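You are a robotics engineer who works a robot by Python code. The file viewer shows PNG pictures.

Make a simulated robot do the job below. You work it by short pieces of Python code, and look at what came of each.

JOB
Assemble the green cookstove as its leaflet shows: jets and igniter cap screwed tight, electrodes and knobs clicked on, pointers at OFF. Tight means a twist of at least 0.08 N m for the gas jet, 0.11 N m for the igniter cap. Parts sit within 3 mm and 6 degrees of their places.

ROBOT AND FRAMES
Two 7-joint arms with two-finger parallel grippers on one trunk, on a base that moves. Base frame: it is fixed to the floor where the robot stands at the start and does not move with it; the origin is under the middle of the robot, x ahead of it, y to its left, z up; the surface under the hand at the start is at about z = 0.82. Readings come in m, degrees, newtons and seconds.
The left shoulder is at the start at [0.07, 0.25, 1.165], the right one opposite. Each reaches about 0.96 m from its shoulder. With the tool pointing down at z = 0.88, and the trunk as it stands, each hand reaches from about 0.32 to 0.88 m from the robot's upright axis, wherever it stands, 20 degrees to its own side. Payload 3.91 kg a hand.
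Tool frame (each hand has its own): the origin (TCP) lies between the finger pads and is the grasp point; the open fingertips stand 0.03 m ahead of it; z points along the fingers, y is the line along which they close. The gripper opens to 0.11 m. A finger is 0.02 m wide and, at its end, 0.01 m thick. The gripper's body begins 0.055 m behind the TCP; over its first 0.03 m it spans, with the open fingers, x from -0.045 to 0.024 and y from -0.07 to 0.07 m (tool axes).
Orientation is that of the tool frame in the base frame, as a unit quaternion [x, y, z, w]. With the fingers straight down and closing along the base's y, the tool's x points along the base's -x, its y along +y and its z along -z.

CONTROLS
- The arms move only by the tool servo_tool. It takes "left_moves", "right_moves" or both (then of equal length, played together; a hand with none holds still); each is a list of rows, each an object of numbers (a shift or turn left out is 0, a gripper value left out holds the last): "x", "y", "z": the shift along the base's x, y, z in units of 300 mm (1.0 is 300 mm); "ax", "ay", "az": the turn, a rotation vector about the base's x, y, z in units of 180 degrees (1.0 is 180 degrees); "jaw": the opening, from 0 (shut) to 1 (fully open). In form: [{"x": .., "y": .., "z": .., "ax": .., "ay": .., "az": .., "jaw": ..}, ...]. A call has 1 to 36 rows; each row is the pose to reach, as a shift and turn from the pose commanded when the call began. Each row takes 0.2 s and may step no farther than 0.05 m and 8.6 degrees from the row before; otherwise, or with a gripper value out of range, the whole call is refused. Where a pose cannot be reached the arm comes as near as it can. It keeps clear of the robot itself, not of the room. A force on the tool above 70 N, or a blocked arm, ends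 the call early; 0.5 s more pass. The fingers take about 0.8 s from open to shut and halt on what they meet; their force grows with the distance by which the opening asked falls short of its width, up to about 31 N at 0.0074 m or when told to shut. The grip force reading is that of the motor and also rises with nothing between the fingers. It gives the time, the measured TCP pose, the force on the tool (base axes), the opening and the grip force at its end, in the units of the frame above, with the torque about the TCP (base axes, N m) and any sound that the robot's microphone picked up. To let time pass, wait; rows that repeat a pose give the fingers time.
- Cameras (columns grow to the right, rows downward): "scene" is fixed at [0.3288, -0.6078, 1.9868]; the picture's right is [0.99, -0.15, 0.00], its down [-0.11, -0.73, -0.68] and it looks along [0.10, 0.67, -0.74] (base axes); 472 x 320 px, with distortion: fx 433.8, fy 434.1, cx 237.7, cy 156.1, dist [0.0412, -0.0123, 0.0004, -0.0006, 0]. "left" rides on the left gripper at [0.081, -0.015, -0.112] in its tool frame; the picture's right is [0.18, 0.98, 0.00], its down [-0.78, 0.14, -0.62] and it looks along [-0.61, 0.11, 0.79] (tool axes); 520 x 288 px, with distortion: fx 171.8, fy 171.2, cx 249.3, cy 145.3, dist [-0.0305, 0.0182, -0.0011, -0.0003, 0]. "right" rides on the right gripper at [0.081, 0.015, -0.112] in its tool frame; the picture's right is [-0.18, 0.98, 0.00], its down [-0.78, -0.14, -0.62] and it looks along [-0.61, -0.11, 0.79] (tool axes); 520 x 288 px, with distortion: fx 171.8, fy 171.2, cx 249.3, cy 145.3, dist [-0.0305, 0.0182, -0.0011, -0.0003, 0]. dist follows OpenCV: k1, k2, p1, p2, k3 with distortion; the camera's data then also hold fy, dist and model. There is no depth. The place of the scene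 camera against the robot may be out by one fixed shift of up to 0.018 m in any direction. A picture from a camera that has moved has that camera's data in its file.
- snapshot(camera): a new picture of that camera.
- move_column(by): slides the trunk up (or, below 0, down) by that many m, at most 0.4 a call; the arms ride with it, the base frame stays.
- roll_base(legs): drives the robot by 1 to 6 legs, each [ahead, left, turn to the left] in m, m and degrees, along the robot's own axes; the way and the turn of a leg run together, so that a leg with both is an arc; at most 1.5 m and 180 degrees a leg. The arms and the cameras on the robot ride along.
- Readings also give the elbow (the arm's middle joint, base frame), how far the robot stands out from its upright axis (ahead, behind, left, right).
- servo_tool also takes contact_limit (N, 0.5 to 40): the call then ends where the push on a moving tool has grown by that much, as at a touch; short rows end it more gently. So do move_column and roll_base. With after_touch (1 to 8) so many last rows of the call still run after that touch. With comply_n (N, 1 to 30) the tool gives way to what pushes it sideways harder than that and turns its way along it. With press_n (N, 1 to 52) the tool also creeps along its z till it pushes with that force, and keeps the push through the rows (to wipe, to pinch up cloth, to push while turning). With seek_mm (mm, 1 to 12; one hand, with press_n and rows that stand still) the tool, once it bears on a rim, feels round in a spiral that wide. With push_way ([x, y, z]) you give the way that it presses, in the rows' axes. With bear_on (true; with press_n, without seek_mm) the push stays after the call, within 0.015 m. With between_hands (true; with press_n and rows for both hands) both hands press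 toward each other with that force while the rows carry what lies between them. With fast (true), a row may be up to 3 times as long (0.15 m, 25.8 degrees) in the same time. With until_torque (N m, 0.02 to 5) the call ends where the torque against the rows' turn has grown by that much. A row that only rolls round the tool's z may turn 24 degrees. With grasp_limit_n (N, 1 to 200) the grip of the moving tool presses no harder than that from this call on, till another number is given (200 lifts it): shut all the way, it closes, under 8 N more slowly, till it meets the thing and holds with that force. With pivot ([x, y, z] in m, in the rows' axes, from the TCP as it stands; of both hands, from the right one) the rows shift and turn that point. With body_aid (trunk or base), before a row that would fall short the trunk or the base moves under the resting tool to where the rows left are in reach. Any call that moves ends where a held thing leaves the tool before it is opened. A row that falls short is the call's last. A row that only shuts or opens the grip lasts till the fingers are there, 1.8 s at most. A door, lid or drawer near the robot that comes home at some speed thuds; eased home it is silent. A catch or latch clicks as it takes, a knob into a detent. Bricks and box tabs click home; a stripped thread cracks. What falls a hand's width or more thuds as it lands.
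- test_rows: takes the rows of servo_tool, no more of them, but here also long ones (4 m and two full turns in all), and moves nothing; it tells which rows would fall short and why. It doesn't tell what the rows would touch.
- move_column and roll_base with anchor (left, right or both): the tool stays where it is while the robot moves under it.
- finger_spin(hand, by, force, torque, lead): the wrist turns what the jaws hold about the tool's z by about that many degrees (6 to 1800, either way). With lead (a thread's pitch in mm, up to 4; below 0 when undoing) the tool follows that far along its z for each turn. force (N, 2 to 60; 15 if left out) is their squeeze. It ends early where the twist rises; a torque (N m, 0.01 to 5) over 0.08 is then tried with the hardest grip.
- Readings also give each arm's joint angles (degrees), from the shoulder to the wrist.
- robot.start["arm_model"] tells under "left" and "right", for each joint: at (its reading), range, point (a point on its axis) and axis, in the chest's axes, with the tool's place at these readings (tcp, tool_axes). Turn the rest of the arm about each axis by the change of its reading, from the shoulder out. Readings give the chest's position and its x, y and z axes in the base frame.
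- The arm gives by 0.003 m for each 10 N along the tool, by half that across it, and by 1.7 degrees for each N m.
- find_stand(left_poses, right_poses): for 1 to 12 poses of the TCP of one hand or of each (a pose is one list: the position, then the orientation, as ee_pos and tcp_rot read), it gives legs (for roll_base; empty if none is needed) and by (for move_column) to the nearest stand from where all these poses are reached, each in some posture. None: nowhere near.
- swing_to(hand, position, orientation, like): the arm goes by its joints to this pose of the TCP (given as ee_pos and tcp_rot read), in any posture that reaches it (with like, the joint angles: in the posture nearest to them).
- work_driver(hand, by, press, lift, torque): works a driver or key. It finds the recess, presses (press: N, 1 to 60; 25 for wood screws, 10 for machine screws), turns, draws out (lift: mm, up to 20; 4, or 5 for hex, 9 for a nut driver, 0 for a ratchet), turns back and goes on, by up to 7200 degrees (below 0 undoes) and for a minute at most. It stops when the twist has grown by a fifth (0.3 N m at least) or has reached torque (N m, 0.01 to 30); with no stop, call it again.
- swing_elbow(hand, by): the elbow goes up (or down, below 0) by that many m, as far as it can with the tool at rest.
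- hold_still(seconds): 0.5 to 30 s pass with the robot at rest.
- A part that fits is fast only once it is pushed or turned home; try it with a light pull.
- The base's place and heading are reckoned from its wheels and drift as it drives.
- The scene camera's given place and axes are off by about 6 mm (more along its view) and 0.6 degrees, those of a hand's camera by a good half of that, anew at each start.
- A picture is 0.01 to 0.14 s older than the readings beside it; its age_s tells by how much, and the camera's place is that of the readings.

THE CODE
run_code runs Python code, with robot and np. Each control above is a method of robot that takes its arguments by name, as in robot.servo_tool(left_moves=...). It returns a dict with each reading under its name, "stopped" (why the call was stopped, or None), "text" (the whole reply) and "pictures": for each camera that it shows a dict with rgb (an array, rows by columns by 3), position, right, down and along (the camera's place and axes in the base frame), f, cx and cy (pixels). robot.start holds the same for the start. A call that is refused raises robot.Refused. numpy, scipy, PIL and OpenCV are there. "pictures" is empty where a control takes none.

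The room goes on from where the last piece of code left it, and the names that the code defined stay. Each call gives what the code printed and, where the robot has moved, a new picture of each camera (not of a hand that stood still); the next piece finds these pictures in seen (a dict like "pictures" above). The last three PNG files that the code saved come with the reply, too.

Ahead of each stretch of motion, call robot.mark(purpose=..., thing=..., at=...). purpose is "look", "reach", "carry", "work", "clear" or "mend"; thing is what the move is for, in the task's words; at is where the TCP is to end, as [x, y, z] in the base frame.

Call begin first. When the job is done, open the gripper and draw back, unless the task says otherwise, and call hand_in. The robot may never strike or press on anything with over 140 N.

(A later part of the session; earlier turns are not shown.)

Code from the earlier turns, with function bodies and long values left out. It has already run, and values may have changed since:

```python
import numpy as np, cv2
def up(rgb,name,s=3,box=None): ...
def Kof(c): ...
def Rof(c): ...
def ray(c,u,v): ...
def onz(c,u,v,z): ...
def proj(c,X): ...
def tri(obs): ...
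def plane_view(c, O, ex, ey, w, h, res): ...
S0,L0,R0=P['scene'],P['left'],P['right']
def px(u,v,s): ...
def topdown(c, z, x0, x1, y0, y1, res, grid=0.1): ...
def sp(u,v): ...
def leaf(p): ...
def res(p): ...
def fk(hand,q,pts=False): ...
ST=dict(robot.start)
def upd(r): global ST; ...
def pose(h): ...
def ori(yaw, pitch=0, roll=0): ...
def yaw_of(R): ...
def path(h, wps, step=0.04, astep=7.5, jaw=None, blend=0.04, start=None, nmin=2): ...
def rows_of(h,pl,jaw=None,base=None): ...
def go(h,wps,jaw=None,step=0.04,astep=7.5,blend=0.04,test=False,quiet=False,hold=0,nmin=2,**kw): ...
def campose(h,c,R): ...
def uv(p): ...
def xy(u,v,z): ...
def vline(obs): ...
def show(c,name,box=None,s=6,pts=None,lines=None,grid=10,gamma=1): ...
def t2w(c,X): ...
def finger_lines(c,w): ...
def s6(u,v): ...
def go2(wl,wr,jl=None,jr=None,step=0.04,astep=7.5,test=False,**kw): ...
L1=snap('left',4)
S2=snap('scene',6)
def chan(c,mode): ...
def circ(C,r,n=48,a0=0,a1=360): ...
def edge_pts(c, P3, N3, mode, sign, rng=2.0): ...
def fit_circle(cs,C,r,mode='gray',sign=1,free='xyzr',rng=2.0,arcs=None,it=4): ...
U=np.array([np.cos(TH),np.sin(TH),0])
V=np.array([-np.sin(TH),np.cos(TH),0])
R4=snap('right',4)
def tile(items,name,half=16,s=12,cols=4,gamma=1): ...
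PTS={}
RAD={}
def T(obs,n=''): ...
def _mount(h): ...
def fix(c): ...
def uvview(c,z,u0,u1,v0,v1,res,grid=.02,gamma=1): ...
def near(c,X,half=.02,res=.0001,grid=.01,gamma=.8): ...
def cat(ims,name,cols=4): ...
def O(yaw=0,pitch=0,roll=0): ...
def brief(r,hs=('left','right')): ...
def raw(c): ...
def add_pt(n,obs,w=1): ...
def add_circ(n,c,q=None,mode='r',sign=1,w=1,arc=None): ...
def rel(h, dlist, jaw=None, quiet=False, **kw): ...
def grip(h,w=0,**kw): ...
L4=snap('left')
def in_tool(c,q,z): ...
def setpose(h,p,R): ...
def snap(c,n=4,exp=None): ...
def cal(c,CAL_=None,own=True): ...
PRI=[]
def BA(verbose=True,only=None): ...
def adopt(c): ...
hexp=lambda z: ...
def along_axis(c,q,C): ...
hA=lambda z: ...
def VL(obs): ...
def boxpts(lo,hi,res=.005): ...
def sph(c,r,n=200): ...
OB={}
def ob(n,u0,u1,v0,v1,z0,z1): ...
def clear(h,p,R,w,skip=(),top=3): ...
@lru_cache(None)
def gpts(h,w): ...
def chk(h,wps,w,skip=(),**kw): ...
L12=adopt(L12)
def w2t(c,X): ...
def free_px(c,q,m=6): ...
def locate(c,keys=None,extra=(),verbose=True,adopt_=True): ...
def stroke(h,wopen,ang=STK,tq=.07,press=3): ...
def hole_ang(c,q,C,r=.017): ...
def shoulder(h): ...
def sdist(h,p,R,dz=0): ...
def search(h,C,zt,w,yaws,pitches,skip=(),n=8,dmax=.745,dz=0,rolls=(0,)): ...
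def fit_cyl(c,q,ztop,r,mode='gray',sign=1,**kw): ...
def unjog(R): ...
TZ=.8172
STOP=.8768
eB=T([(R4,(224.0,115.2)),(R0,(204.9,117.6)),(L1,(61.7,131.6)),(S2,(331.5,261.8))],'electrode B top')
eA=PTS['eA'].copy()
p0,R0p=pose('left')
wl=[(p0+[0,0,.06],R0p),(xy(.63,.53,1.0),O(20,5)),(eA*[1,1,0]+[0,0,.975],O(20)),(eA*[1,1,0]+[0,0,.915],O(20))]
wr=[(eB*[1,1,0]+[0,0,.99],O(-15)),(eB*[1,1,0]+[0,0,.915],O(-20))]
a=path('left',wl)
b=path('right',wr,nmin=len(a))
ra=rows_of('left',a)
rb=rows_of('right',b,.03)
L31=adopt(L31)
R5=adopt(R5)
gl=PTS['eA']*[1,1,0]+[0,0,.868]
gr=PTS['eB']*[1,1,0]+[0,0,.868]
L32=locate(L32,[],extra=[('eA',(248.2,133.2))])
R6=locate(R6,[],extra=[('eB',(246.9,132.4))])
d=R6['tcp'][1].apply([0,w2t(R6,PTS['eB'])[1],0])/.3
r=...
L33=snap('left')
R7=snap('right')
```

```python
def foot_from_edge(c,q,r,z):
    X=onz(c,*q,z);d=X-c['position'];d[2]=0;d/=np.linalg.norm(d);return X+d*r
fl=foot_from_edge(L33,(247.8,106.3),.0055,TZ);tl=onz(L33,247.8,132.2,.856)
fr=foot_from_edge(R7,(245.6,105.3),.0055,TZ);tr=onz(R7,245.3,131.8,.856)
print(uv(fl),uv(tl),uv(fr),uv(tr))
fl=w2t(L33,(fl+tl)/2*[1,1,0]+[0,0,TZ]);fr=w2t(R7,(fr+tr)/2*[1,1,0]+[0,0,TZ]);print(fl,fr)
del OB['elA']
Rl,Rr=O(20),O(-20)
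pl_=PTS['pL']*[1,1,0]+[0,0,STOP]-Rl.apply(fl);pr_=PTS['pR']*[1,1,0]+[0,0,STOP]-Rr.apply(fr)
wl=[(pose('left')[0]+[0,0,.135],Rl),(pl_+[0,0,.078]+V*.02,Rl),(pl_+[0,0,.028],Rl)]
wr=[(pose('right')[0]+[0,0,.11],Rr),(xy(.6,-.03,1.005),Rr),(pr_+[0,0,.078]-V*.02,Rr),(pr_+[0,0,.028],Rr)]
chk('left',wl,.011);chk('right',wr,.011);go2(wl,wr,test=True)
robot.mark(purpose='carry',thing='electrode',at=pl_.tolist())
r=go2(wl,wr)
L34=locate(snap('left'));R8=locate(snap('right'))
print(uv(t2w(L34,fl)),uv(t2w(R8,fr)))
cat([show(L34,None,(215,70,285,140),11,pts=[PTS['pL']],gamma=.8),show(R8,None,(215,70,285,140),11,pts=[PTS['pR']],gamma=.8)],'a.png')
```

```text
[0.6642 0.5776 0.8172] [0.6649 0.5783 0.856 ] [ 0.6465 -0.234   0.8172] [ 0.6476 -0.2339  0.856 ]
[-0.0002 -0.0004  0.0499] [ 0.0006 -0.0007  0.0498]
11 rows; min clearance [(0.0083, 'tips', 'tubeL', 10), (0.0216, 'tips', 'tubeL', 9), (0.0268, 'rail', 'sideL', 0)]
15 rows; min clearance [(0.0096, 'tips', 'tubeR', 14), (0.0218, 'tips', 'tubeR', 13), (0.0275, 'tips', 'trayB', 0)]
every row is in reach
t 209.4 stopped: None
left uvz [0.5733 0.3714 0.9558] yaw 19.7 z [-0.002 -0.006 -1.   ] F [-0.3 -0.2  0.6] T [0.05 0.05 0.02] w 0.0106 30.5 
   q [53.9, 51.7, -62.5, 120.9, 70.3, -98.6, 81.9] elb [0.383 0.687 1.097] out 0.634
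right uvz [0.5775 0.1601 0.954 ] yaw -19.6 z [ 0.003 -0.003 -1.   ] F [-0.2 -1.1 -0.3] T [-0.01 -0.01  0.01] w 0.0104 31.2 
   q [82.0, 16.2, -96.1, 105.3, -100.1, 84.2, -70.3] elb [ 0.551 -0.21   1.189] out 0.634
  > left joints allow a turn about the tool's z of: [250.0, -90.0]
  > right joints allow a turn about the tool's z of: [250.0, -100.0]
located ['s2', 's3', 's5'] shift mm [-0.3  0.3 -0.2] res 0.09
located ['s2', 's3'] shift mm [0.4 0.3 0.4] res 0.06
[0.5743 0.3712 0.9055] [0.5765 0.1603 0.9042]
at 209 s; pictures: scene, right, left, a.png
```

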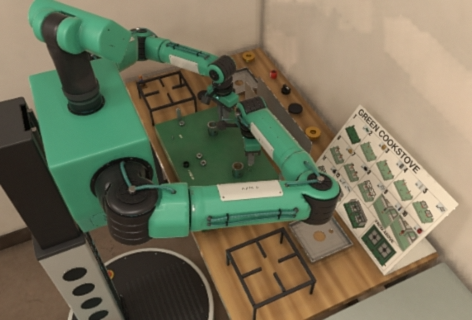

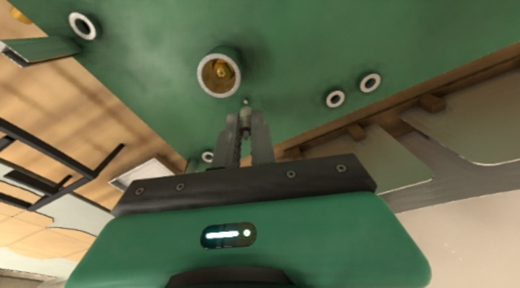

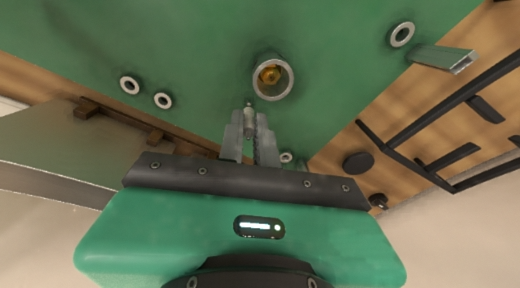

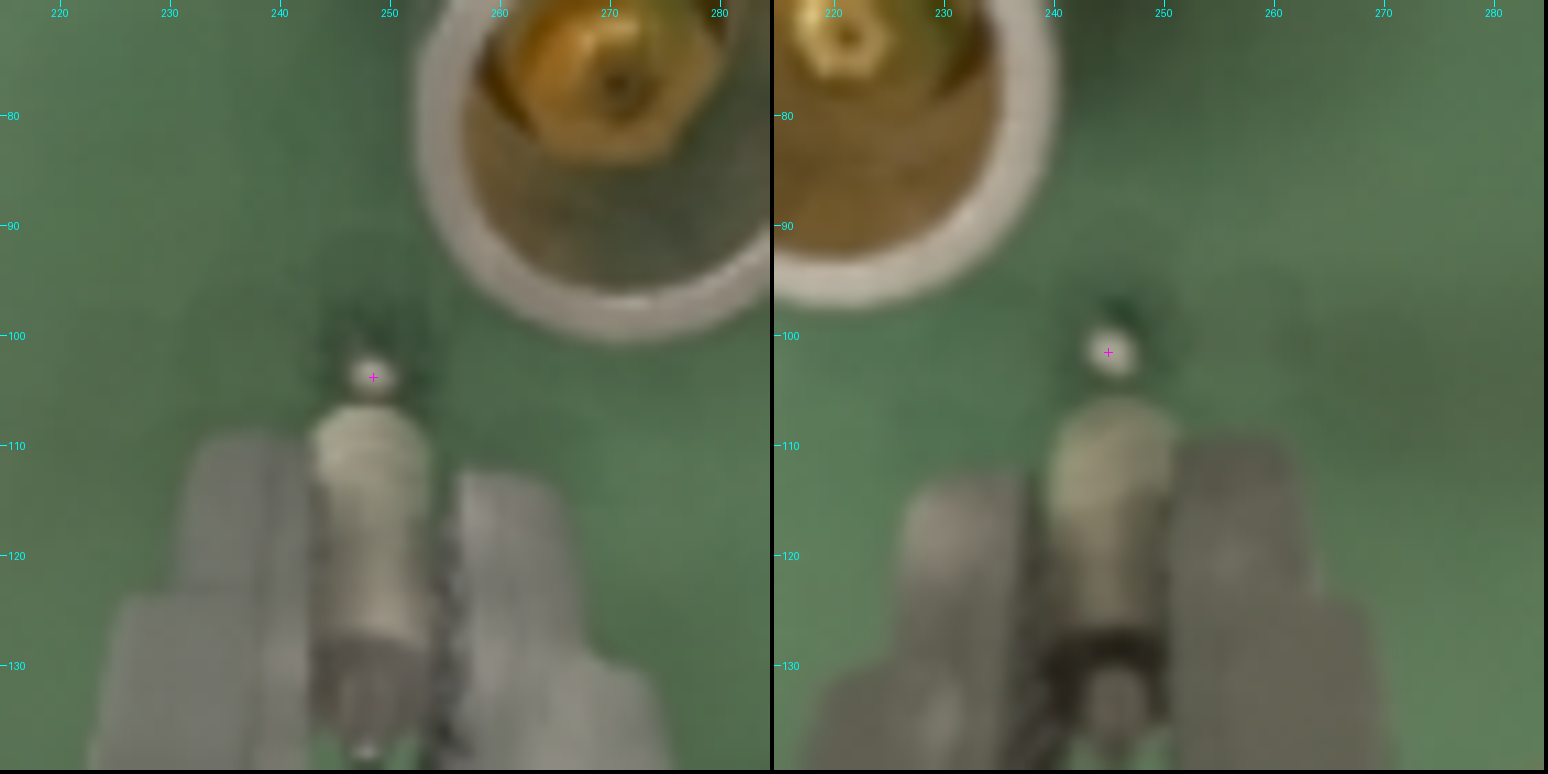

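```python
fl=fl+[0,.0005,0]
robot.mark(purpose='work',thing='electrode',at=pl_.tolist())
d=uv(PTS['pL']-t2w(L34,fl));print(d)
r=rel('left',[(d[0],d[1],-.006),(d[0],d[1],-.012),(d[0],d[1],-.016)],quiet=True)
L35=locate(snap('left'));d=uv(PTS['pL']-t2w(L35,fl));print(d)
r=rel('left',[(d[0],d[1],-.002*i) for i in range(1,9)],contact_limit=3)
L36=locate(snap('left'));print(uv(t2w(L36,fl)))
show(L36,'a.png',(215,80,285,150),11,pts=[PTS['pL']],gamma=.8)
```

```text
[ 0.0004  0.0003 -0.0206]
located ['s2', 's3', 's5'] shift mm [-0.2 -1.2  0.3] res 0.12
[ 0.0002 -0.0006 -0.0044]
t 212.3 stopped: stopped in row 7 (left hand): the force on the tool changed by as much as was asked; the commanded pose now lies on the row's line, as far along as the tool got
left uvz [0.5734 0.3718 0.9282] yaw 19.8 z [ 0.  0. -1.] F [-1.7  2.   0.4] T [ 0.11 -0.02 -0.02] w 0.0106 31.2 
   q [51.5, 51.5, -63.9, 119.6, 67.2, -96.2, 81.0] elb [0.377 0.686 1.087] out 0.632
  > left joints allow a turn about the tool's z of: [260.0, -100.0]
  > heard: snap
  > stopped in row 7 (left hand): the force on the tool changed by as much as was asked; the commanded pose now lies on the row's line, as far along as the tool got
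located ['s2', 's3', 's5'] shift mm [ 0.4 -0.3  0.1] res 0.09
[0.5741 0.3721 0.8778]
at 212 s; pictures: scene, left, a.png
```

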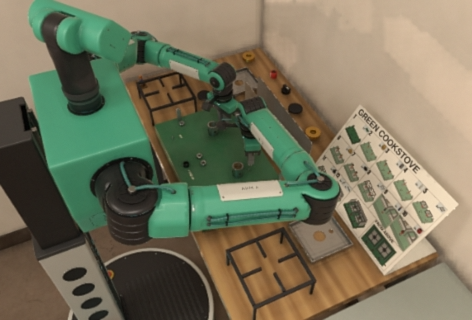

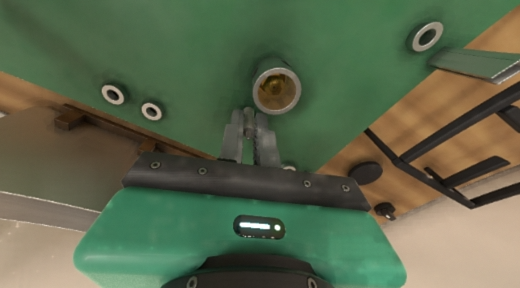

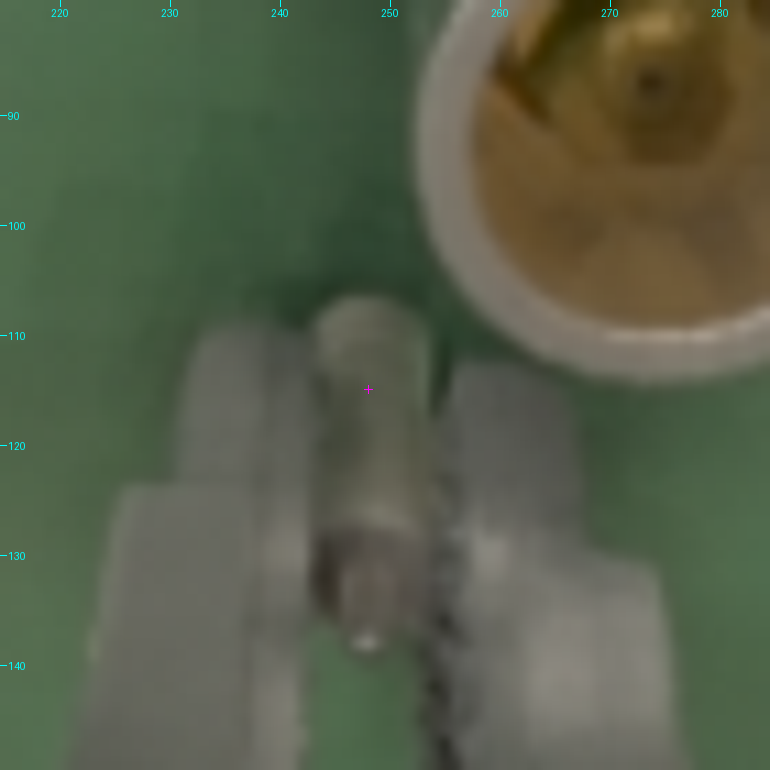

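```python
r=rel('left',[(0,0,0)]*4,press_n=8)
r=rel('left',[(0,0,.001*i) for i in range(1,5)],contact_limit=3)
r=upd(robot.hold_still(seconds=.5));print(uv(ST['left_force']),uv(pose('left')[0]))
```

```text
t 213.3 stopped: None
left uvz [0.5734 0.3718 0.9282] yaw 19.8 z [ 0.  0. -1.] F [-3.5  0.1  9.8] T [0.09 0.1  0.02] w 0.0106 30.8 
   q [51.4, 51.4, -63.8, 119.4, 67.2, -96.2, 80.8] elb [0.376 0.684 1.085] out 0.632
  > left joints allow a turn about the tool's z of: [260.0, -100.0]
t 214.8 stopped: stopped in row 4 (left hand): the force on the tool changed by as much as was asked; the commanded pose now lies on the row's line, as far along as the tool got
left uvz [0.5734 0.3718 0.9282] yaw 19.8 z [ 0.  0. -1.] F [-2.7  0.2  0.3] T [0.12 0.02 0.01] w 0.0106 30.7 
   q [51.4, 51.5, -63.8, 119.5, 67.2, -96.2, 80.9] elb [0.378 0.686 1.087] out 0.632
  > left joints allow a turn about the tool's z of: [260.0, -100.0]
  > stopped in row 4 (left hand): the force on the tool changed by as much as was asked; the commanded pose now lies on the row's line, as far along as the tool got
[-1.4672 -0.4209  0.2   ] [0.5734 0.3718 0.9282]
at 215 s; pictures: scene
```

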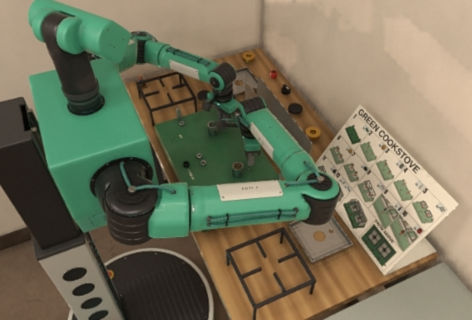

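```python
robot.mark(purpose='work',thing='electrode',at=pr_.tolist())
R8=locate(snap('right'));d=uv(PTS['pR']-t2w(R8,fr));print(d)
r=rel('right',[(d[0],d[1],-.006),(d[0],d[1],-.011),(d[0],d[1],-.015)],quiet=True)
R9=locate(snap('right'));d=uv(PTS['pR']-t2w(R9,fr));print(d)
r=rel('right',[(d[0],d[1],-.002*i) for i in range(1,9)],contact_limit=3)
R10=locate(snap('right'));print(uv(t2w(R10,fr)))
show(R10,'a.png',(215,80,285,150),11,pts=[PTS['pR']],gamma=.8)
```

```text
located ['s2', 's3'] shift mm [0.3 0.3 0.4] res 0.09
[-0.0015 -0.0002 -0.0195]
located ['s2', 's3'] shift mm [0.6 0.2 0.5] res 0.12
[ 0.0012 -0.0002 -0.0052]
t 217.8 stopped: stopped in row 5 (right hand): the force on the tool changed by as much as was asked; the commanded pose now lies on the row's line, as far along as the tool got
right uvz [0.5778 0.1607 0.9357] yaw -19.6 z [ 0.003 -0.003 -1.   ] F [ 0.5  0.9 -0.5] T [ 0.03 -0.02  0.03] w 0.0104 31.1 
   q [80.6, 16.0, -97.3, 104.4, -101.8, 83.0, -70.5] elb [ 0.55  -0.208  1.177] out 0.632
  > right joints allow a turn about the tool's z of: [250.0, -100.0]
  > stopped in row 5 (right hand): the force on the tool changed by as much as was asked; the commanded pose now lies on the row's line, as far along as the tool got
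located ['s2', 's3'] shift mm [-0.1  0.6  0.1] res 0.09
[0.5762 0.1601 0.8858]
at 218 s; pictures: scene, right, a.png
```

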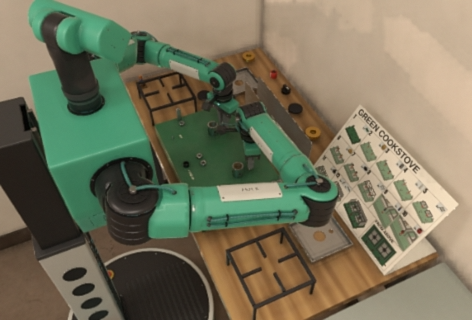

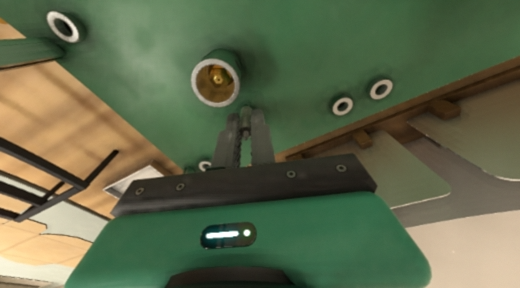

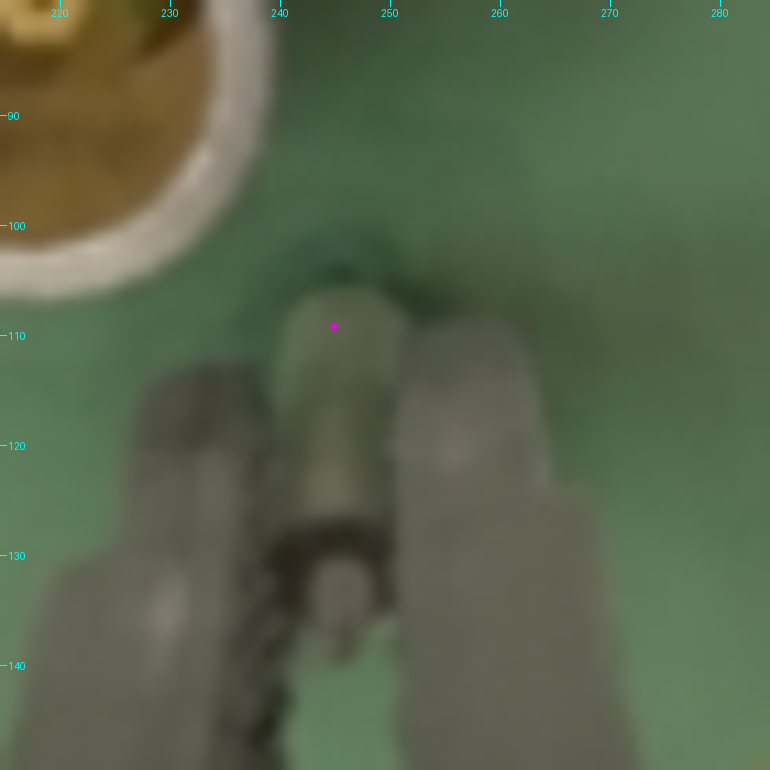

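```python
d=uv(PTS['pR']-t2w(R10,fr));print(d)
r=rel('right',[(d[0],d[1],.0007)]*2+[(d[0],d[1],-.002*i) for i in range(1,8)],contact_limit=3)
R11=locate(snap('right'));print(uv(t2w(R11,fr)))
```

```text
[-0.0014 -0.0001 -0.001 ]
t 219.8 stopped: stopped in row 7 (right hand): the force on the tool changed by as much as was asked; the commanded pose now lies on the row's line, as far along as the tool got
right uvz [0.5741 0.1604 0.9271] yaw -19.6 z [ 0.001 -0.003 -1.   ] F [-0.9  2.7 -3. ] T [ 0.08  0.13 -0.03] w 0.0104 31.1 
   q [79.9, 16.0, -97.7, 104.3, -102.3, 82.4, -70.6] elb [ 0.55  -0.205  1.172] out 0.633
  > right joints allow a turn about the tool's z of: [260.0, -100.0]
  > heard: snap
  > stopped in row 7 (right hand): the force on the tool changed by as much as was asked; the commanded pose now lies on the row's line, as far along as the tool got
located ['s2', 's3'] shift mm [0.2 0.6 0.3] res 0.09
[0.5741 0.1601 0.8781]
at 220 s; pictures: scene, right
```

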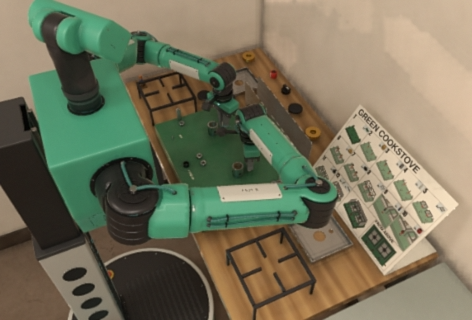

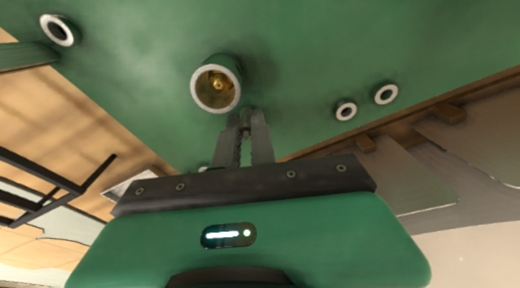

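```python
r=rel('right',[(0,0,0)]*4,press_n=8)
r=rel('right',[(0,0,.001*i) for i in range(1,5)],contact_limit=3)
for c in (R5,R6):
    c=cal(c)
    for k,r0 in (('hB',.019),('hb',.007)):
        p,e=fit_circle([c],PTS[k],r0,'b',-1,'xyr');print(k,uv(p[:3]),p[3],e)
cat([uvview(R5,.832,.59,.77,-.215,-.035,.00024,.02,.8),uvview(R6,.832,.59,.77,-.215,-.035,.00024,.02,.8)],'a.png')
cat([uvview(L12,.832,.675,.855,.57,.75,.00024,.02,.8),uvview(L0,.832,.675,.855,.57,.75,.00024,.02,.8)],'b.png')
```

```text
t 220.7 stopped: None
right uvz [0.5741 0.1604 0.9271] yaw -19.6 z [ 0.002 -0.001 -1.   ] F [-1.1  1.4  7.8] T [0.06 0.16 0.04] w 0.0104 31.7 
   q [79.8, 16.1, -97.7, 104.2, -102.4, 82.3, -70.7] elb [ 0.549 -0.205  1.171] out 0.632
  > right joints allow a turn about the tool's z of: [260.0, -100.0]
t 222.3 stopped: stopped in row 4 (right hand): the force on the tool changed by as much as was asked; the commanded pose now lies on the row's line, as far along as the tool got
right uvz [0.5742 0.1603 0.9271] yaw -19.5 z [-0.003  0.005 -1.   ] F [-1.2  3.2 -0.8] T [0.01 0.05 0.01] w 0.0104 30.7 
   q [79.8, 16.2, -97.6, 104.3, -102.3, 82.2, -70.7] elb [ 0.549 -0.205  1.171] out 0.633
  > right joints allow a turn about the tool's z of: [260.0, -100.0]
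  > stopped in row 4 (right hand): the force on the tool changed by as much as was asked; the commanded pose now lies on the row's line, as far along as the tool got
hB [ 0.6782 -0.1269  0.8197] 0.019026958767972654 0.12
hb [ 0.72   -0.1268  0.8198] 0.007267900248202218 0.08
hB [ 0.6784 -0.128   0.8197] 0.01891530450060286 0.12
hb [ 0.72   -0.1277  0.8198] 0.00738038111079318 0.14
at 222 s; pictures: scene, a.png, b.png
```

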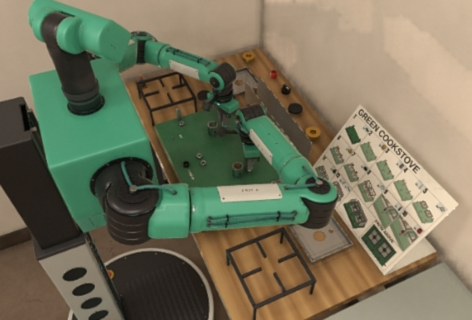

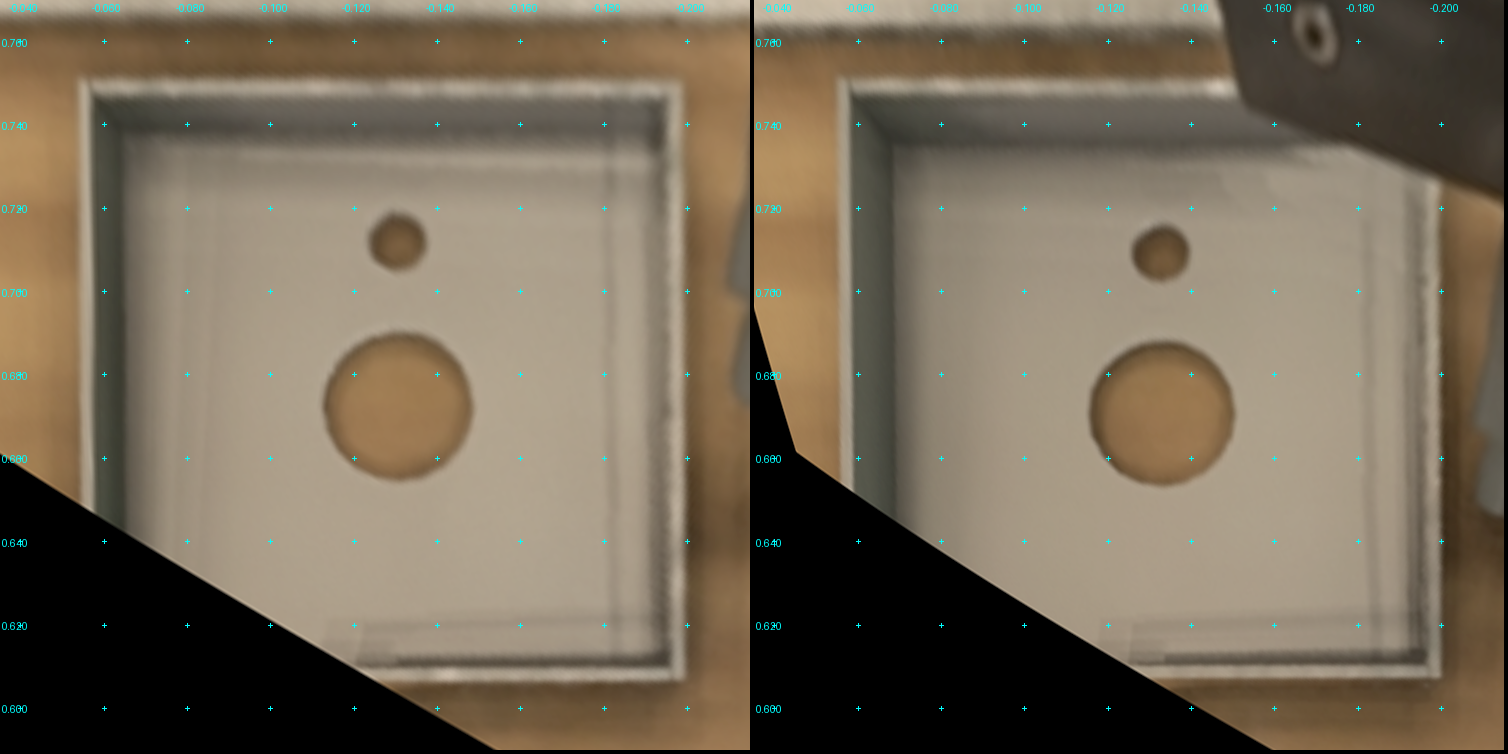

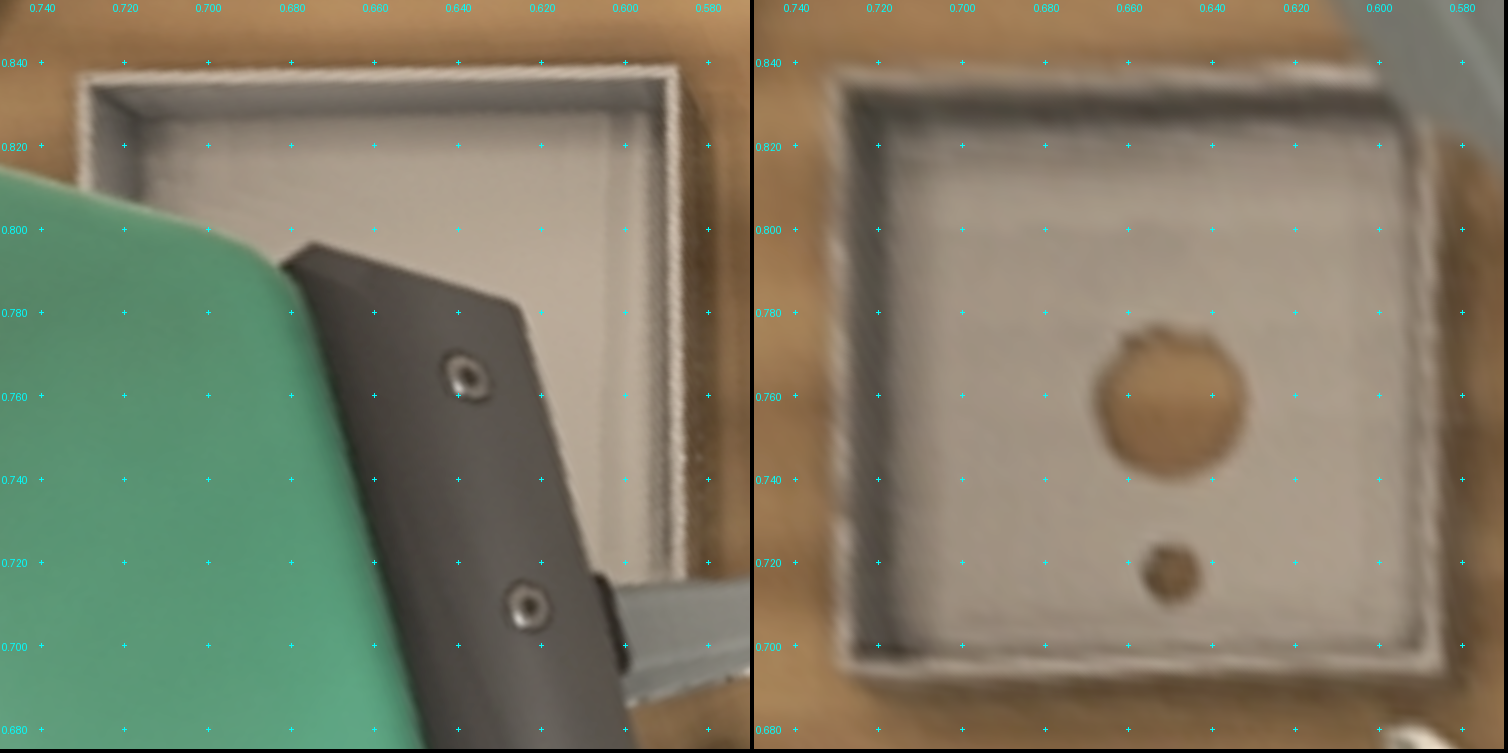

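```python
ob('elL',.568,.581,.366,.378,.8,.925);ob('elR',.568,.581,.154,.166,.8,.925);ob('tubeL',.514,.551,.354,.390,.8,.92);ob('tubeR',.515,.552,.142,.178,.8,.92)
gl=xy(.7655-.0009,.6583+.0705,.853);gr=xy(.678,-.127-.0705,.853)
robot.mark(purpose='clear',thing='electrode',at=(pose('left')[0]+[0,0,.06]).tolist())
r=upd(robot.servo_tool(left_moves=[dict(jaw=.2)],right_moves=[dict(jaw=.2)]))
pl0,pr0=pose('left')[0],pose('right')[0]
wl=[(pl0+[0,0,.07],O(20)),(xy(.68,.60,1.0),O(8)),(gl+[0,0,.10],O(.7)),(gl+[0,0,.045],O(.7))]
wr=[(pr0+[0,0,.07],O(-20)),(xy(.62,-.04,1.0),O(-8)),(gr+[0,0,.10],O(0)),(gr+[0,0,.045],O(0))]
chk('left',wl,.022,skip=('elL','tubeL'));chk('right',wr,.022,skip=('elR','tubeR'));go2(wl,wr,test=True)
robot.mark(purpose='reach',thing='drip tray',at=gl.tolist())
r=go2(wl,wr)
L37=snap('left');R12=snap('right');S6=snap('scene',6)
cat([uvview(L37,.8325,.68,.85,.58,.75,.00023,.02,.8),uvview(R12,.8325,.595,.765,-.215,-.045,.00023,.02,.8)],'a.png')
```

```text
15 rows; min clearance [(0.035, 'tips', 'trayA', 14), (0.0401, 'tips', 'pSL', 4), (0.0403, 'tips', 'pSL', 5)]
14 rows; min clearance [(0.035, 'tips', 'trayB', 13), (0.0401, 'tips', 'stove', 0), (0.0404, 'tips', 'pSR', 4)]
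every row is in reach
t 227.1 stopped: None
left uvz [0.7654 0.7304 0.897 ] yaw 0.8 z [-0.002 -0.002 -1.   ] F [0.8 0.2 0.3] T [-0.01 -0.01  0.01] w 0.0227 0.1 
   q [60.3, 52.4, -58.1, 53.5, 71.5, -85.4, -2.5] elb [0.395 0.692 1.126] out 0.652
right uvz [ 0.6783 -0.1975  0.8978] yaw 0.1 z [-0.002  0.002 -1.   ] F [0.4 0.7 0.1] T [0.   0.   0.02] w 0.0225 0.0 
   q [78.7, 55.1, -97.6, 97.6, -98.8, 74.1, -135.8] elb [ 0.408 -0.431  1.193] out 0.652
  > left joints allow a turn about the tool's z of: [170.0, -180.0]
  > right joints allow a turn about the tool's z of: [310.0, -30.0]
at 227 s; pictures: scene, right, left, a.png
```

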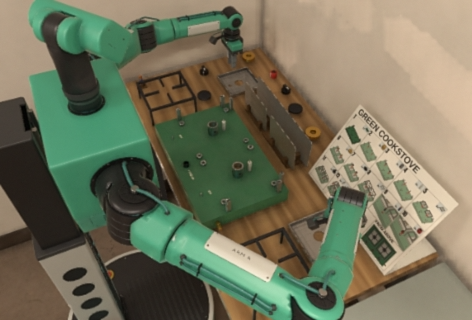

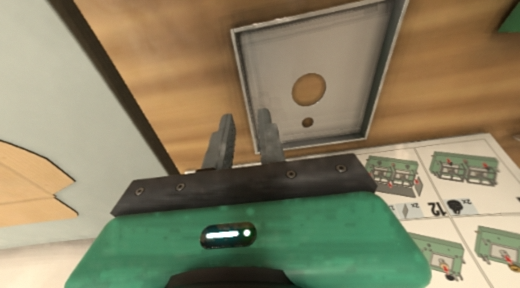

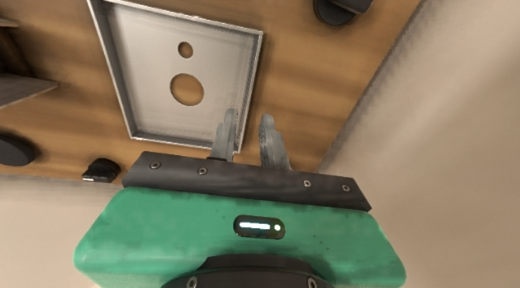

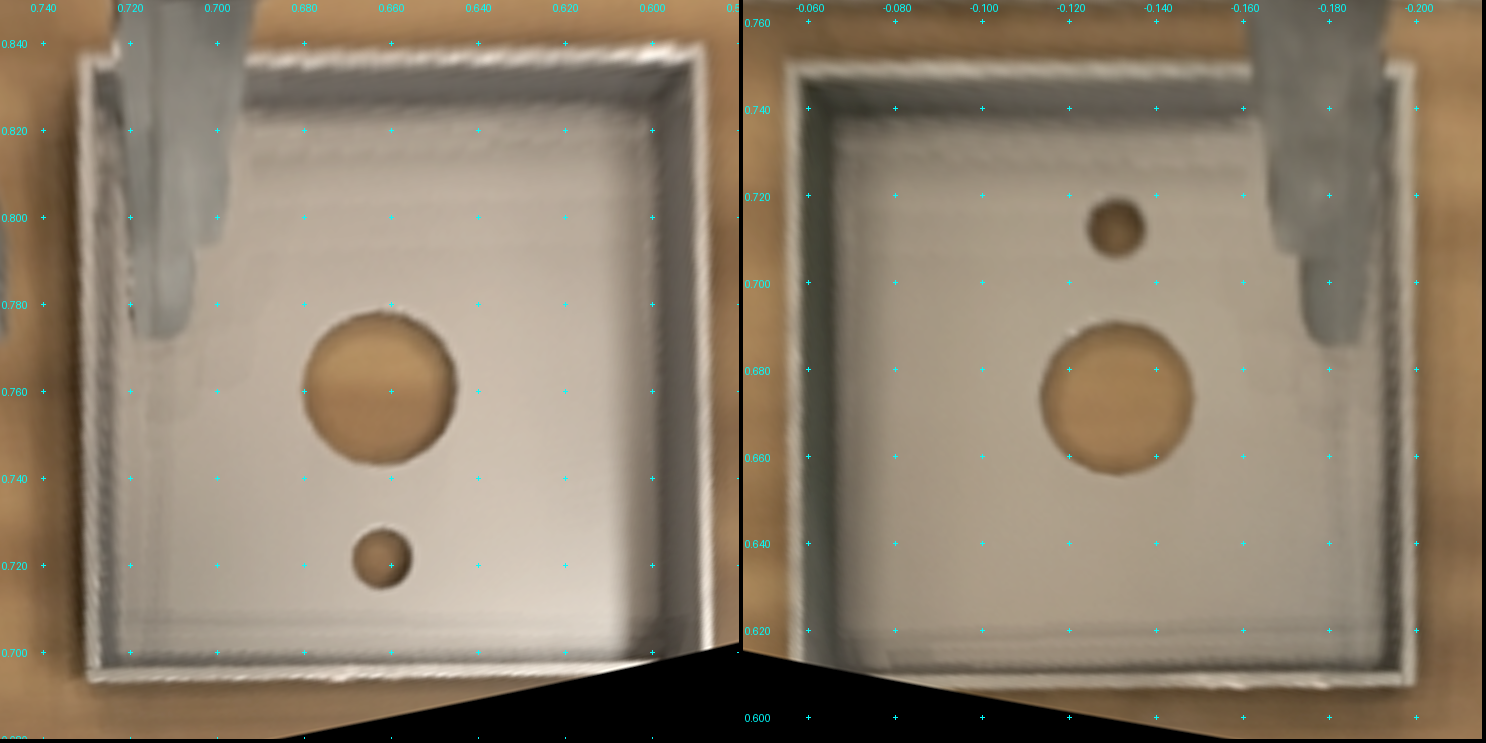

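```python
RAD['hA']=.019;RAD['ha']=RAD['hb']=.0073
print(add_circ('hA',L37,None,'b',-1),add_circ('ha',L37,None,'b',-1),add_circ('hB',R12,None,'b',-1),add_circ('hb',R12,None,'b',-1))
gl=xy(.7655,.7294,.853);gr=xy(.679,-.1975,.853)
r=go2([(gl,O(.9))],[(gr,O(0))],step=.018)
r=upd(robot.servo_tool(left_moves=[dict(jaw=0)],right_moves=[dict(jaw=0)],grasp_limit_n=200));brief(r)
L38=snap('left');R13=snap('right')
def holes(c,big,small,z=None):
    out=[]
    for C,r0 in ((big,.019),(small,.0073)):
        p,e=fit_circle([c],C,r0,'b',-1,'xy',rng=3);out.append(p[:3]);print(uv(p[:3]),e)
    return out
hl=holes(L38,PTS['hA'],PTS['ha']);hr=holes(R13,PTS['hB'],PTS['hb'])
cat([uvview(L38,.8325,.68,.85,.58,.75,.00023,.02,.8),uvview(R13,.8325,.595,.765,-.215,-.045,.00023,.02,.8)],'a.png')
```

```text
(array([186.588 ,  90.2364]), 0.13) (array([185.0454,  49.8726]), 0.16) (array([308.2116,  90.1372]), 0.12) (array([307.1945, 122.097 ]), 0.1)
t 228.4 stopped: None
left uvz [0.7662 0.7284 0.8533] yaw 0.8 z [-0.004 -0.001 -1.   ] F [-1.6  0.   1.2] T [0.   0.01 0.  ] w 0.0227 0.0 
   q [57.5, 49.8, -58.0, 49.5, 70.7, -81.4, -4.1] elb [0.401 0.677 1.11 ] out 0.649
right uvz [ 0.6785 -0.1969  0.8534] yaw 0.1 z [ 0.  0. -1.] F [ 0.5 -0.5  2.2] T [-0.02 -0.03 -0.03] w 0.0225 0.2 
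   q [74.8, 53.3, -98.7, 94.9, -101.6, 70.0, -135.7] elb [ 0.411 -0.426  1.175] out 0.649
  > left joints allow a turn about the tool's z of: [170.0, -180.0]
  > right joints allow a turn about the tool's z of: [310.0, -30.0]
t 228.9 stopped: None
left uvz [0.7661 0.7284 0.8537] yaw 0.8 z [-0.002 -0.002 -1.   ] F [ 0.8 -0.3  1.3] T [0.   0.19 0.02] w 0.0025 30.4 
   q [57.5, 49.9, -58.0, 49.6, 70.7, -81.4, -4.0] elb [0.399 0.679 1.108] out 0.65
right uvz [ 0.6789 -0.1971  0.8534] yaw 0.1 z [-0.    -0.002 -1.   ] F [-0.5  0.7  2.6] T [ 0.04 -0.03  0.05] w 0.0025 30.5 
   q [74.8, 53.3, -98.7, 94.7, -101.4, 70.0, -135.9] elb [ 0.412 -0.426  1.176] out 0.65
  > left joints allow a turn about the tool's z of: [170.0, -180.0]
  > right joints allow a turn about the tool's z of: [310.0, -30.0]
[0.7659 0.6575 0.8197] 0.13
[0.7239 0.6569 0.8197] 0.25
[ 0.679  -0.1273  0.8197] 0.13
[ 0.7208 -0.1272  0.8198] 0.1
at 229 s; pictures: scene, right, left, a.png
```

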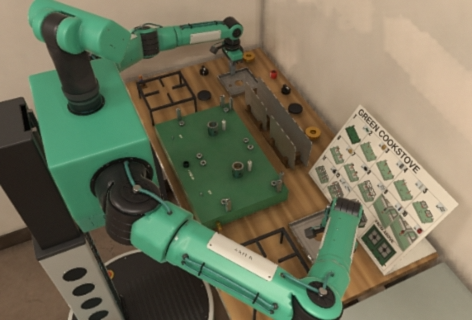

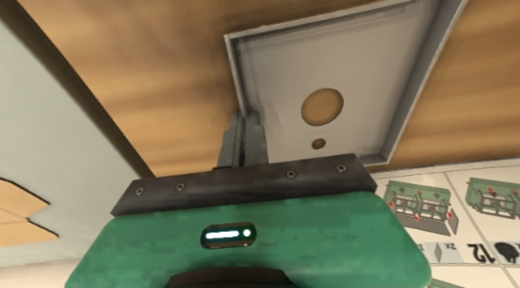

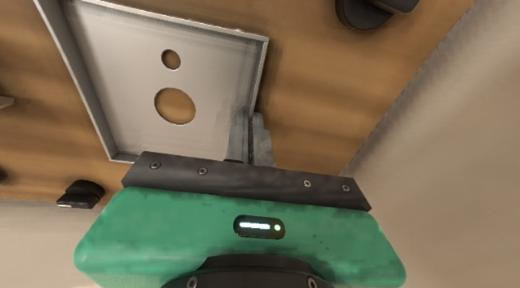

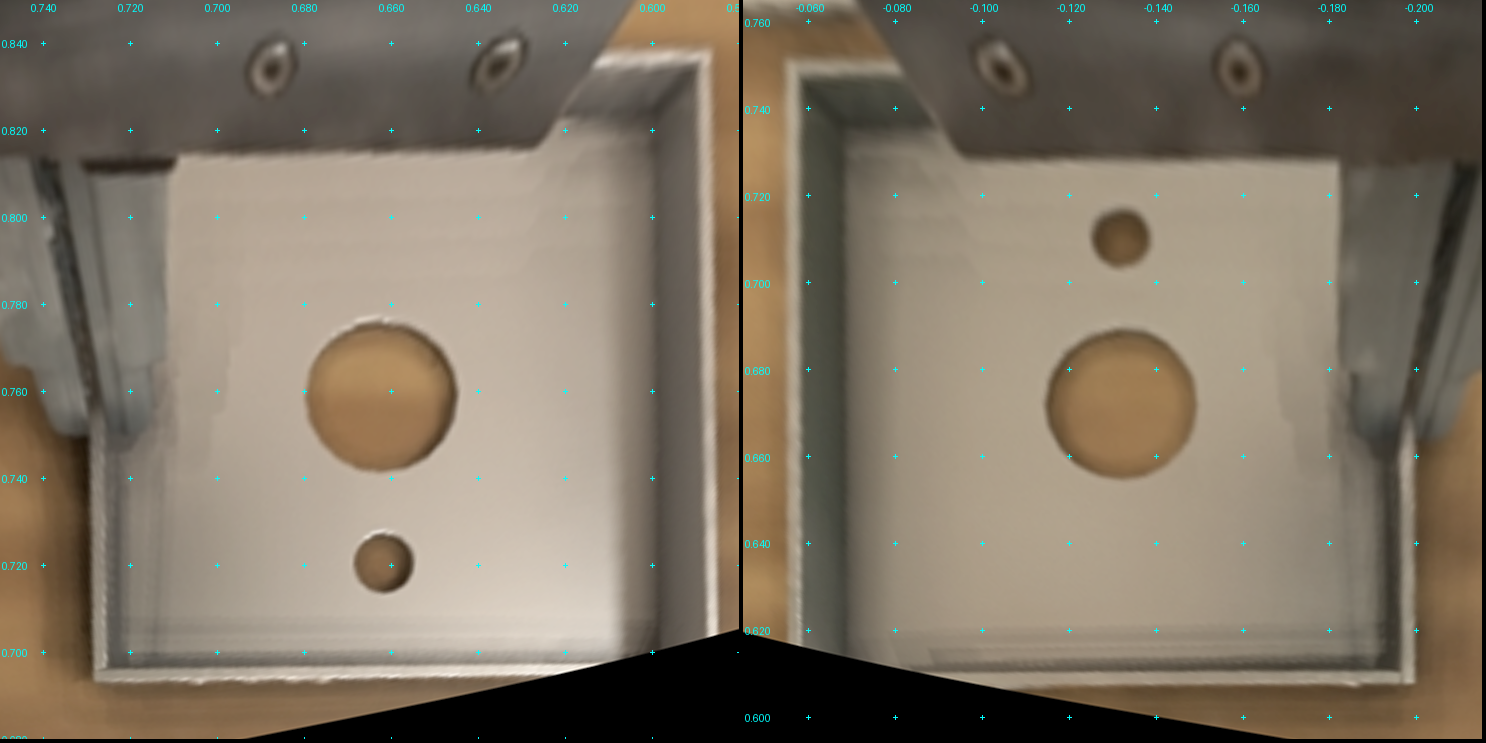

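```python
HL=[w2t(L38,x) for x in hl];HR=[w2t(R13,x) for x in hr];print(HL,HR)
robot.mark(purpose='carry',thing='drip tray',at=xy(.533,.3015,.912).tolist())
pl0,Rl0=pose('left');pr0,Rr0=pose('right')
r=go2([(pl0+[0,0,.05],Rl0),(pl0+[0,0,.15]-U*.04,Rl0)],[(pr0+[0,0,.05],Rr0),(pr0+[0,0,.13]-U*.03,Rr0)],step=.03)
L39=snap('left');R14=snap('right')
def tray_lines(c,H,Rg):
    # outline of the tray as it was at the grasp, in this picture
    Rw=c['tcp'][1]*Rg.inv();C=t2w(c,H[0]);ex=t2w(c,H[1])-C;ex/=np.linalg.norm(ex);n=Rw.apply([0,0,1]);ey=np.cross(n,ex)
    t=np.linspace(0,2*np.pi,40)[:,None]
    L=[C+.019*(np.cos(t)*ex+np.sin(t)*ey),t2w(c,H[1])+.0073*(np.cos(t)*ex+np.sin(t)*ey)]
    s=np.linspace(-1,1,12)[:,None]
    for a,b in((ex,ey),(-ex,ey),(ey,ex),(-ey,ex)): L.append(C+n*.0128+a*.072+b*.072*s)
    return L
show(L39,'l.png',(20,0,300,180),5,lines=tray_lines(L39,HL,Rl0));show(R14,'r.png',(200,0,480,180),5,lines=tray_lines(R14,HR,Rr0))
```

```text
[array([ 0.0004, -0.0705,  0.0335]), array([ 0.0423, -0.0706,  0.0337])] [array([-0.0006,  0.0699,  0.0336]), array([-0.0423,  0.0699,  0.0335])]
t 230.8 stopped: None
left uvz [0.7242 0.7256 1.0031] yaw 0.7 z [ 0.004 -0.001 -1.   ] F [ 0.2 -0.3 -1.1] T [ 0.11 -0.    0.02] w 0.0021 30.4 
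   q [63.6, 62.1, -55.9, 70.1, 75.1, -95.1, 4.3] elb [0.353 0.73  1.166] out 0.673
right uvz [ 0.6481 -0.1977  0.9827] yaw 0.1 z [-0.    -0.002 -1.   ] F [ 0.4  0.6 -1.3] T [-0.08  0.    0.  ] w 0.0025 31.2 
   q [84.9, 60.4, -94.4, 107.3, -95.4, 82.3, -132.6] elb [ 0.379 -0.453  1.228] out 0.673
  > left joints allow a turn about the tool's z of: [170.0, -170.0]
  > right joints allow a turn about the tool's z of: [300.0, -40.0]
at 231 s; pictures: scene, right, left, l.png, r.png
```

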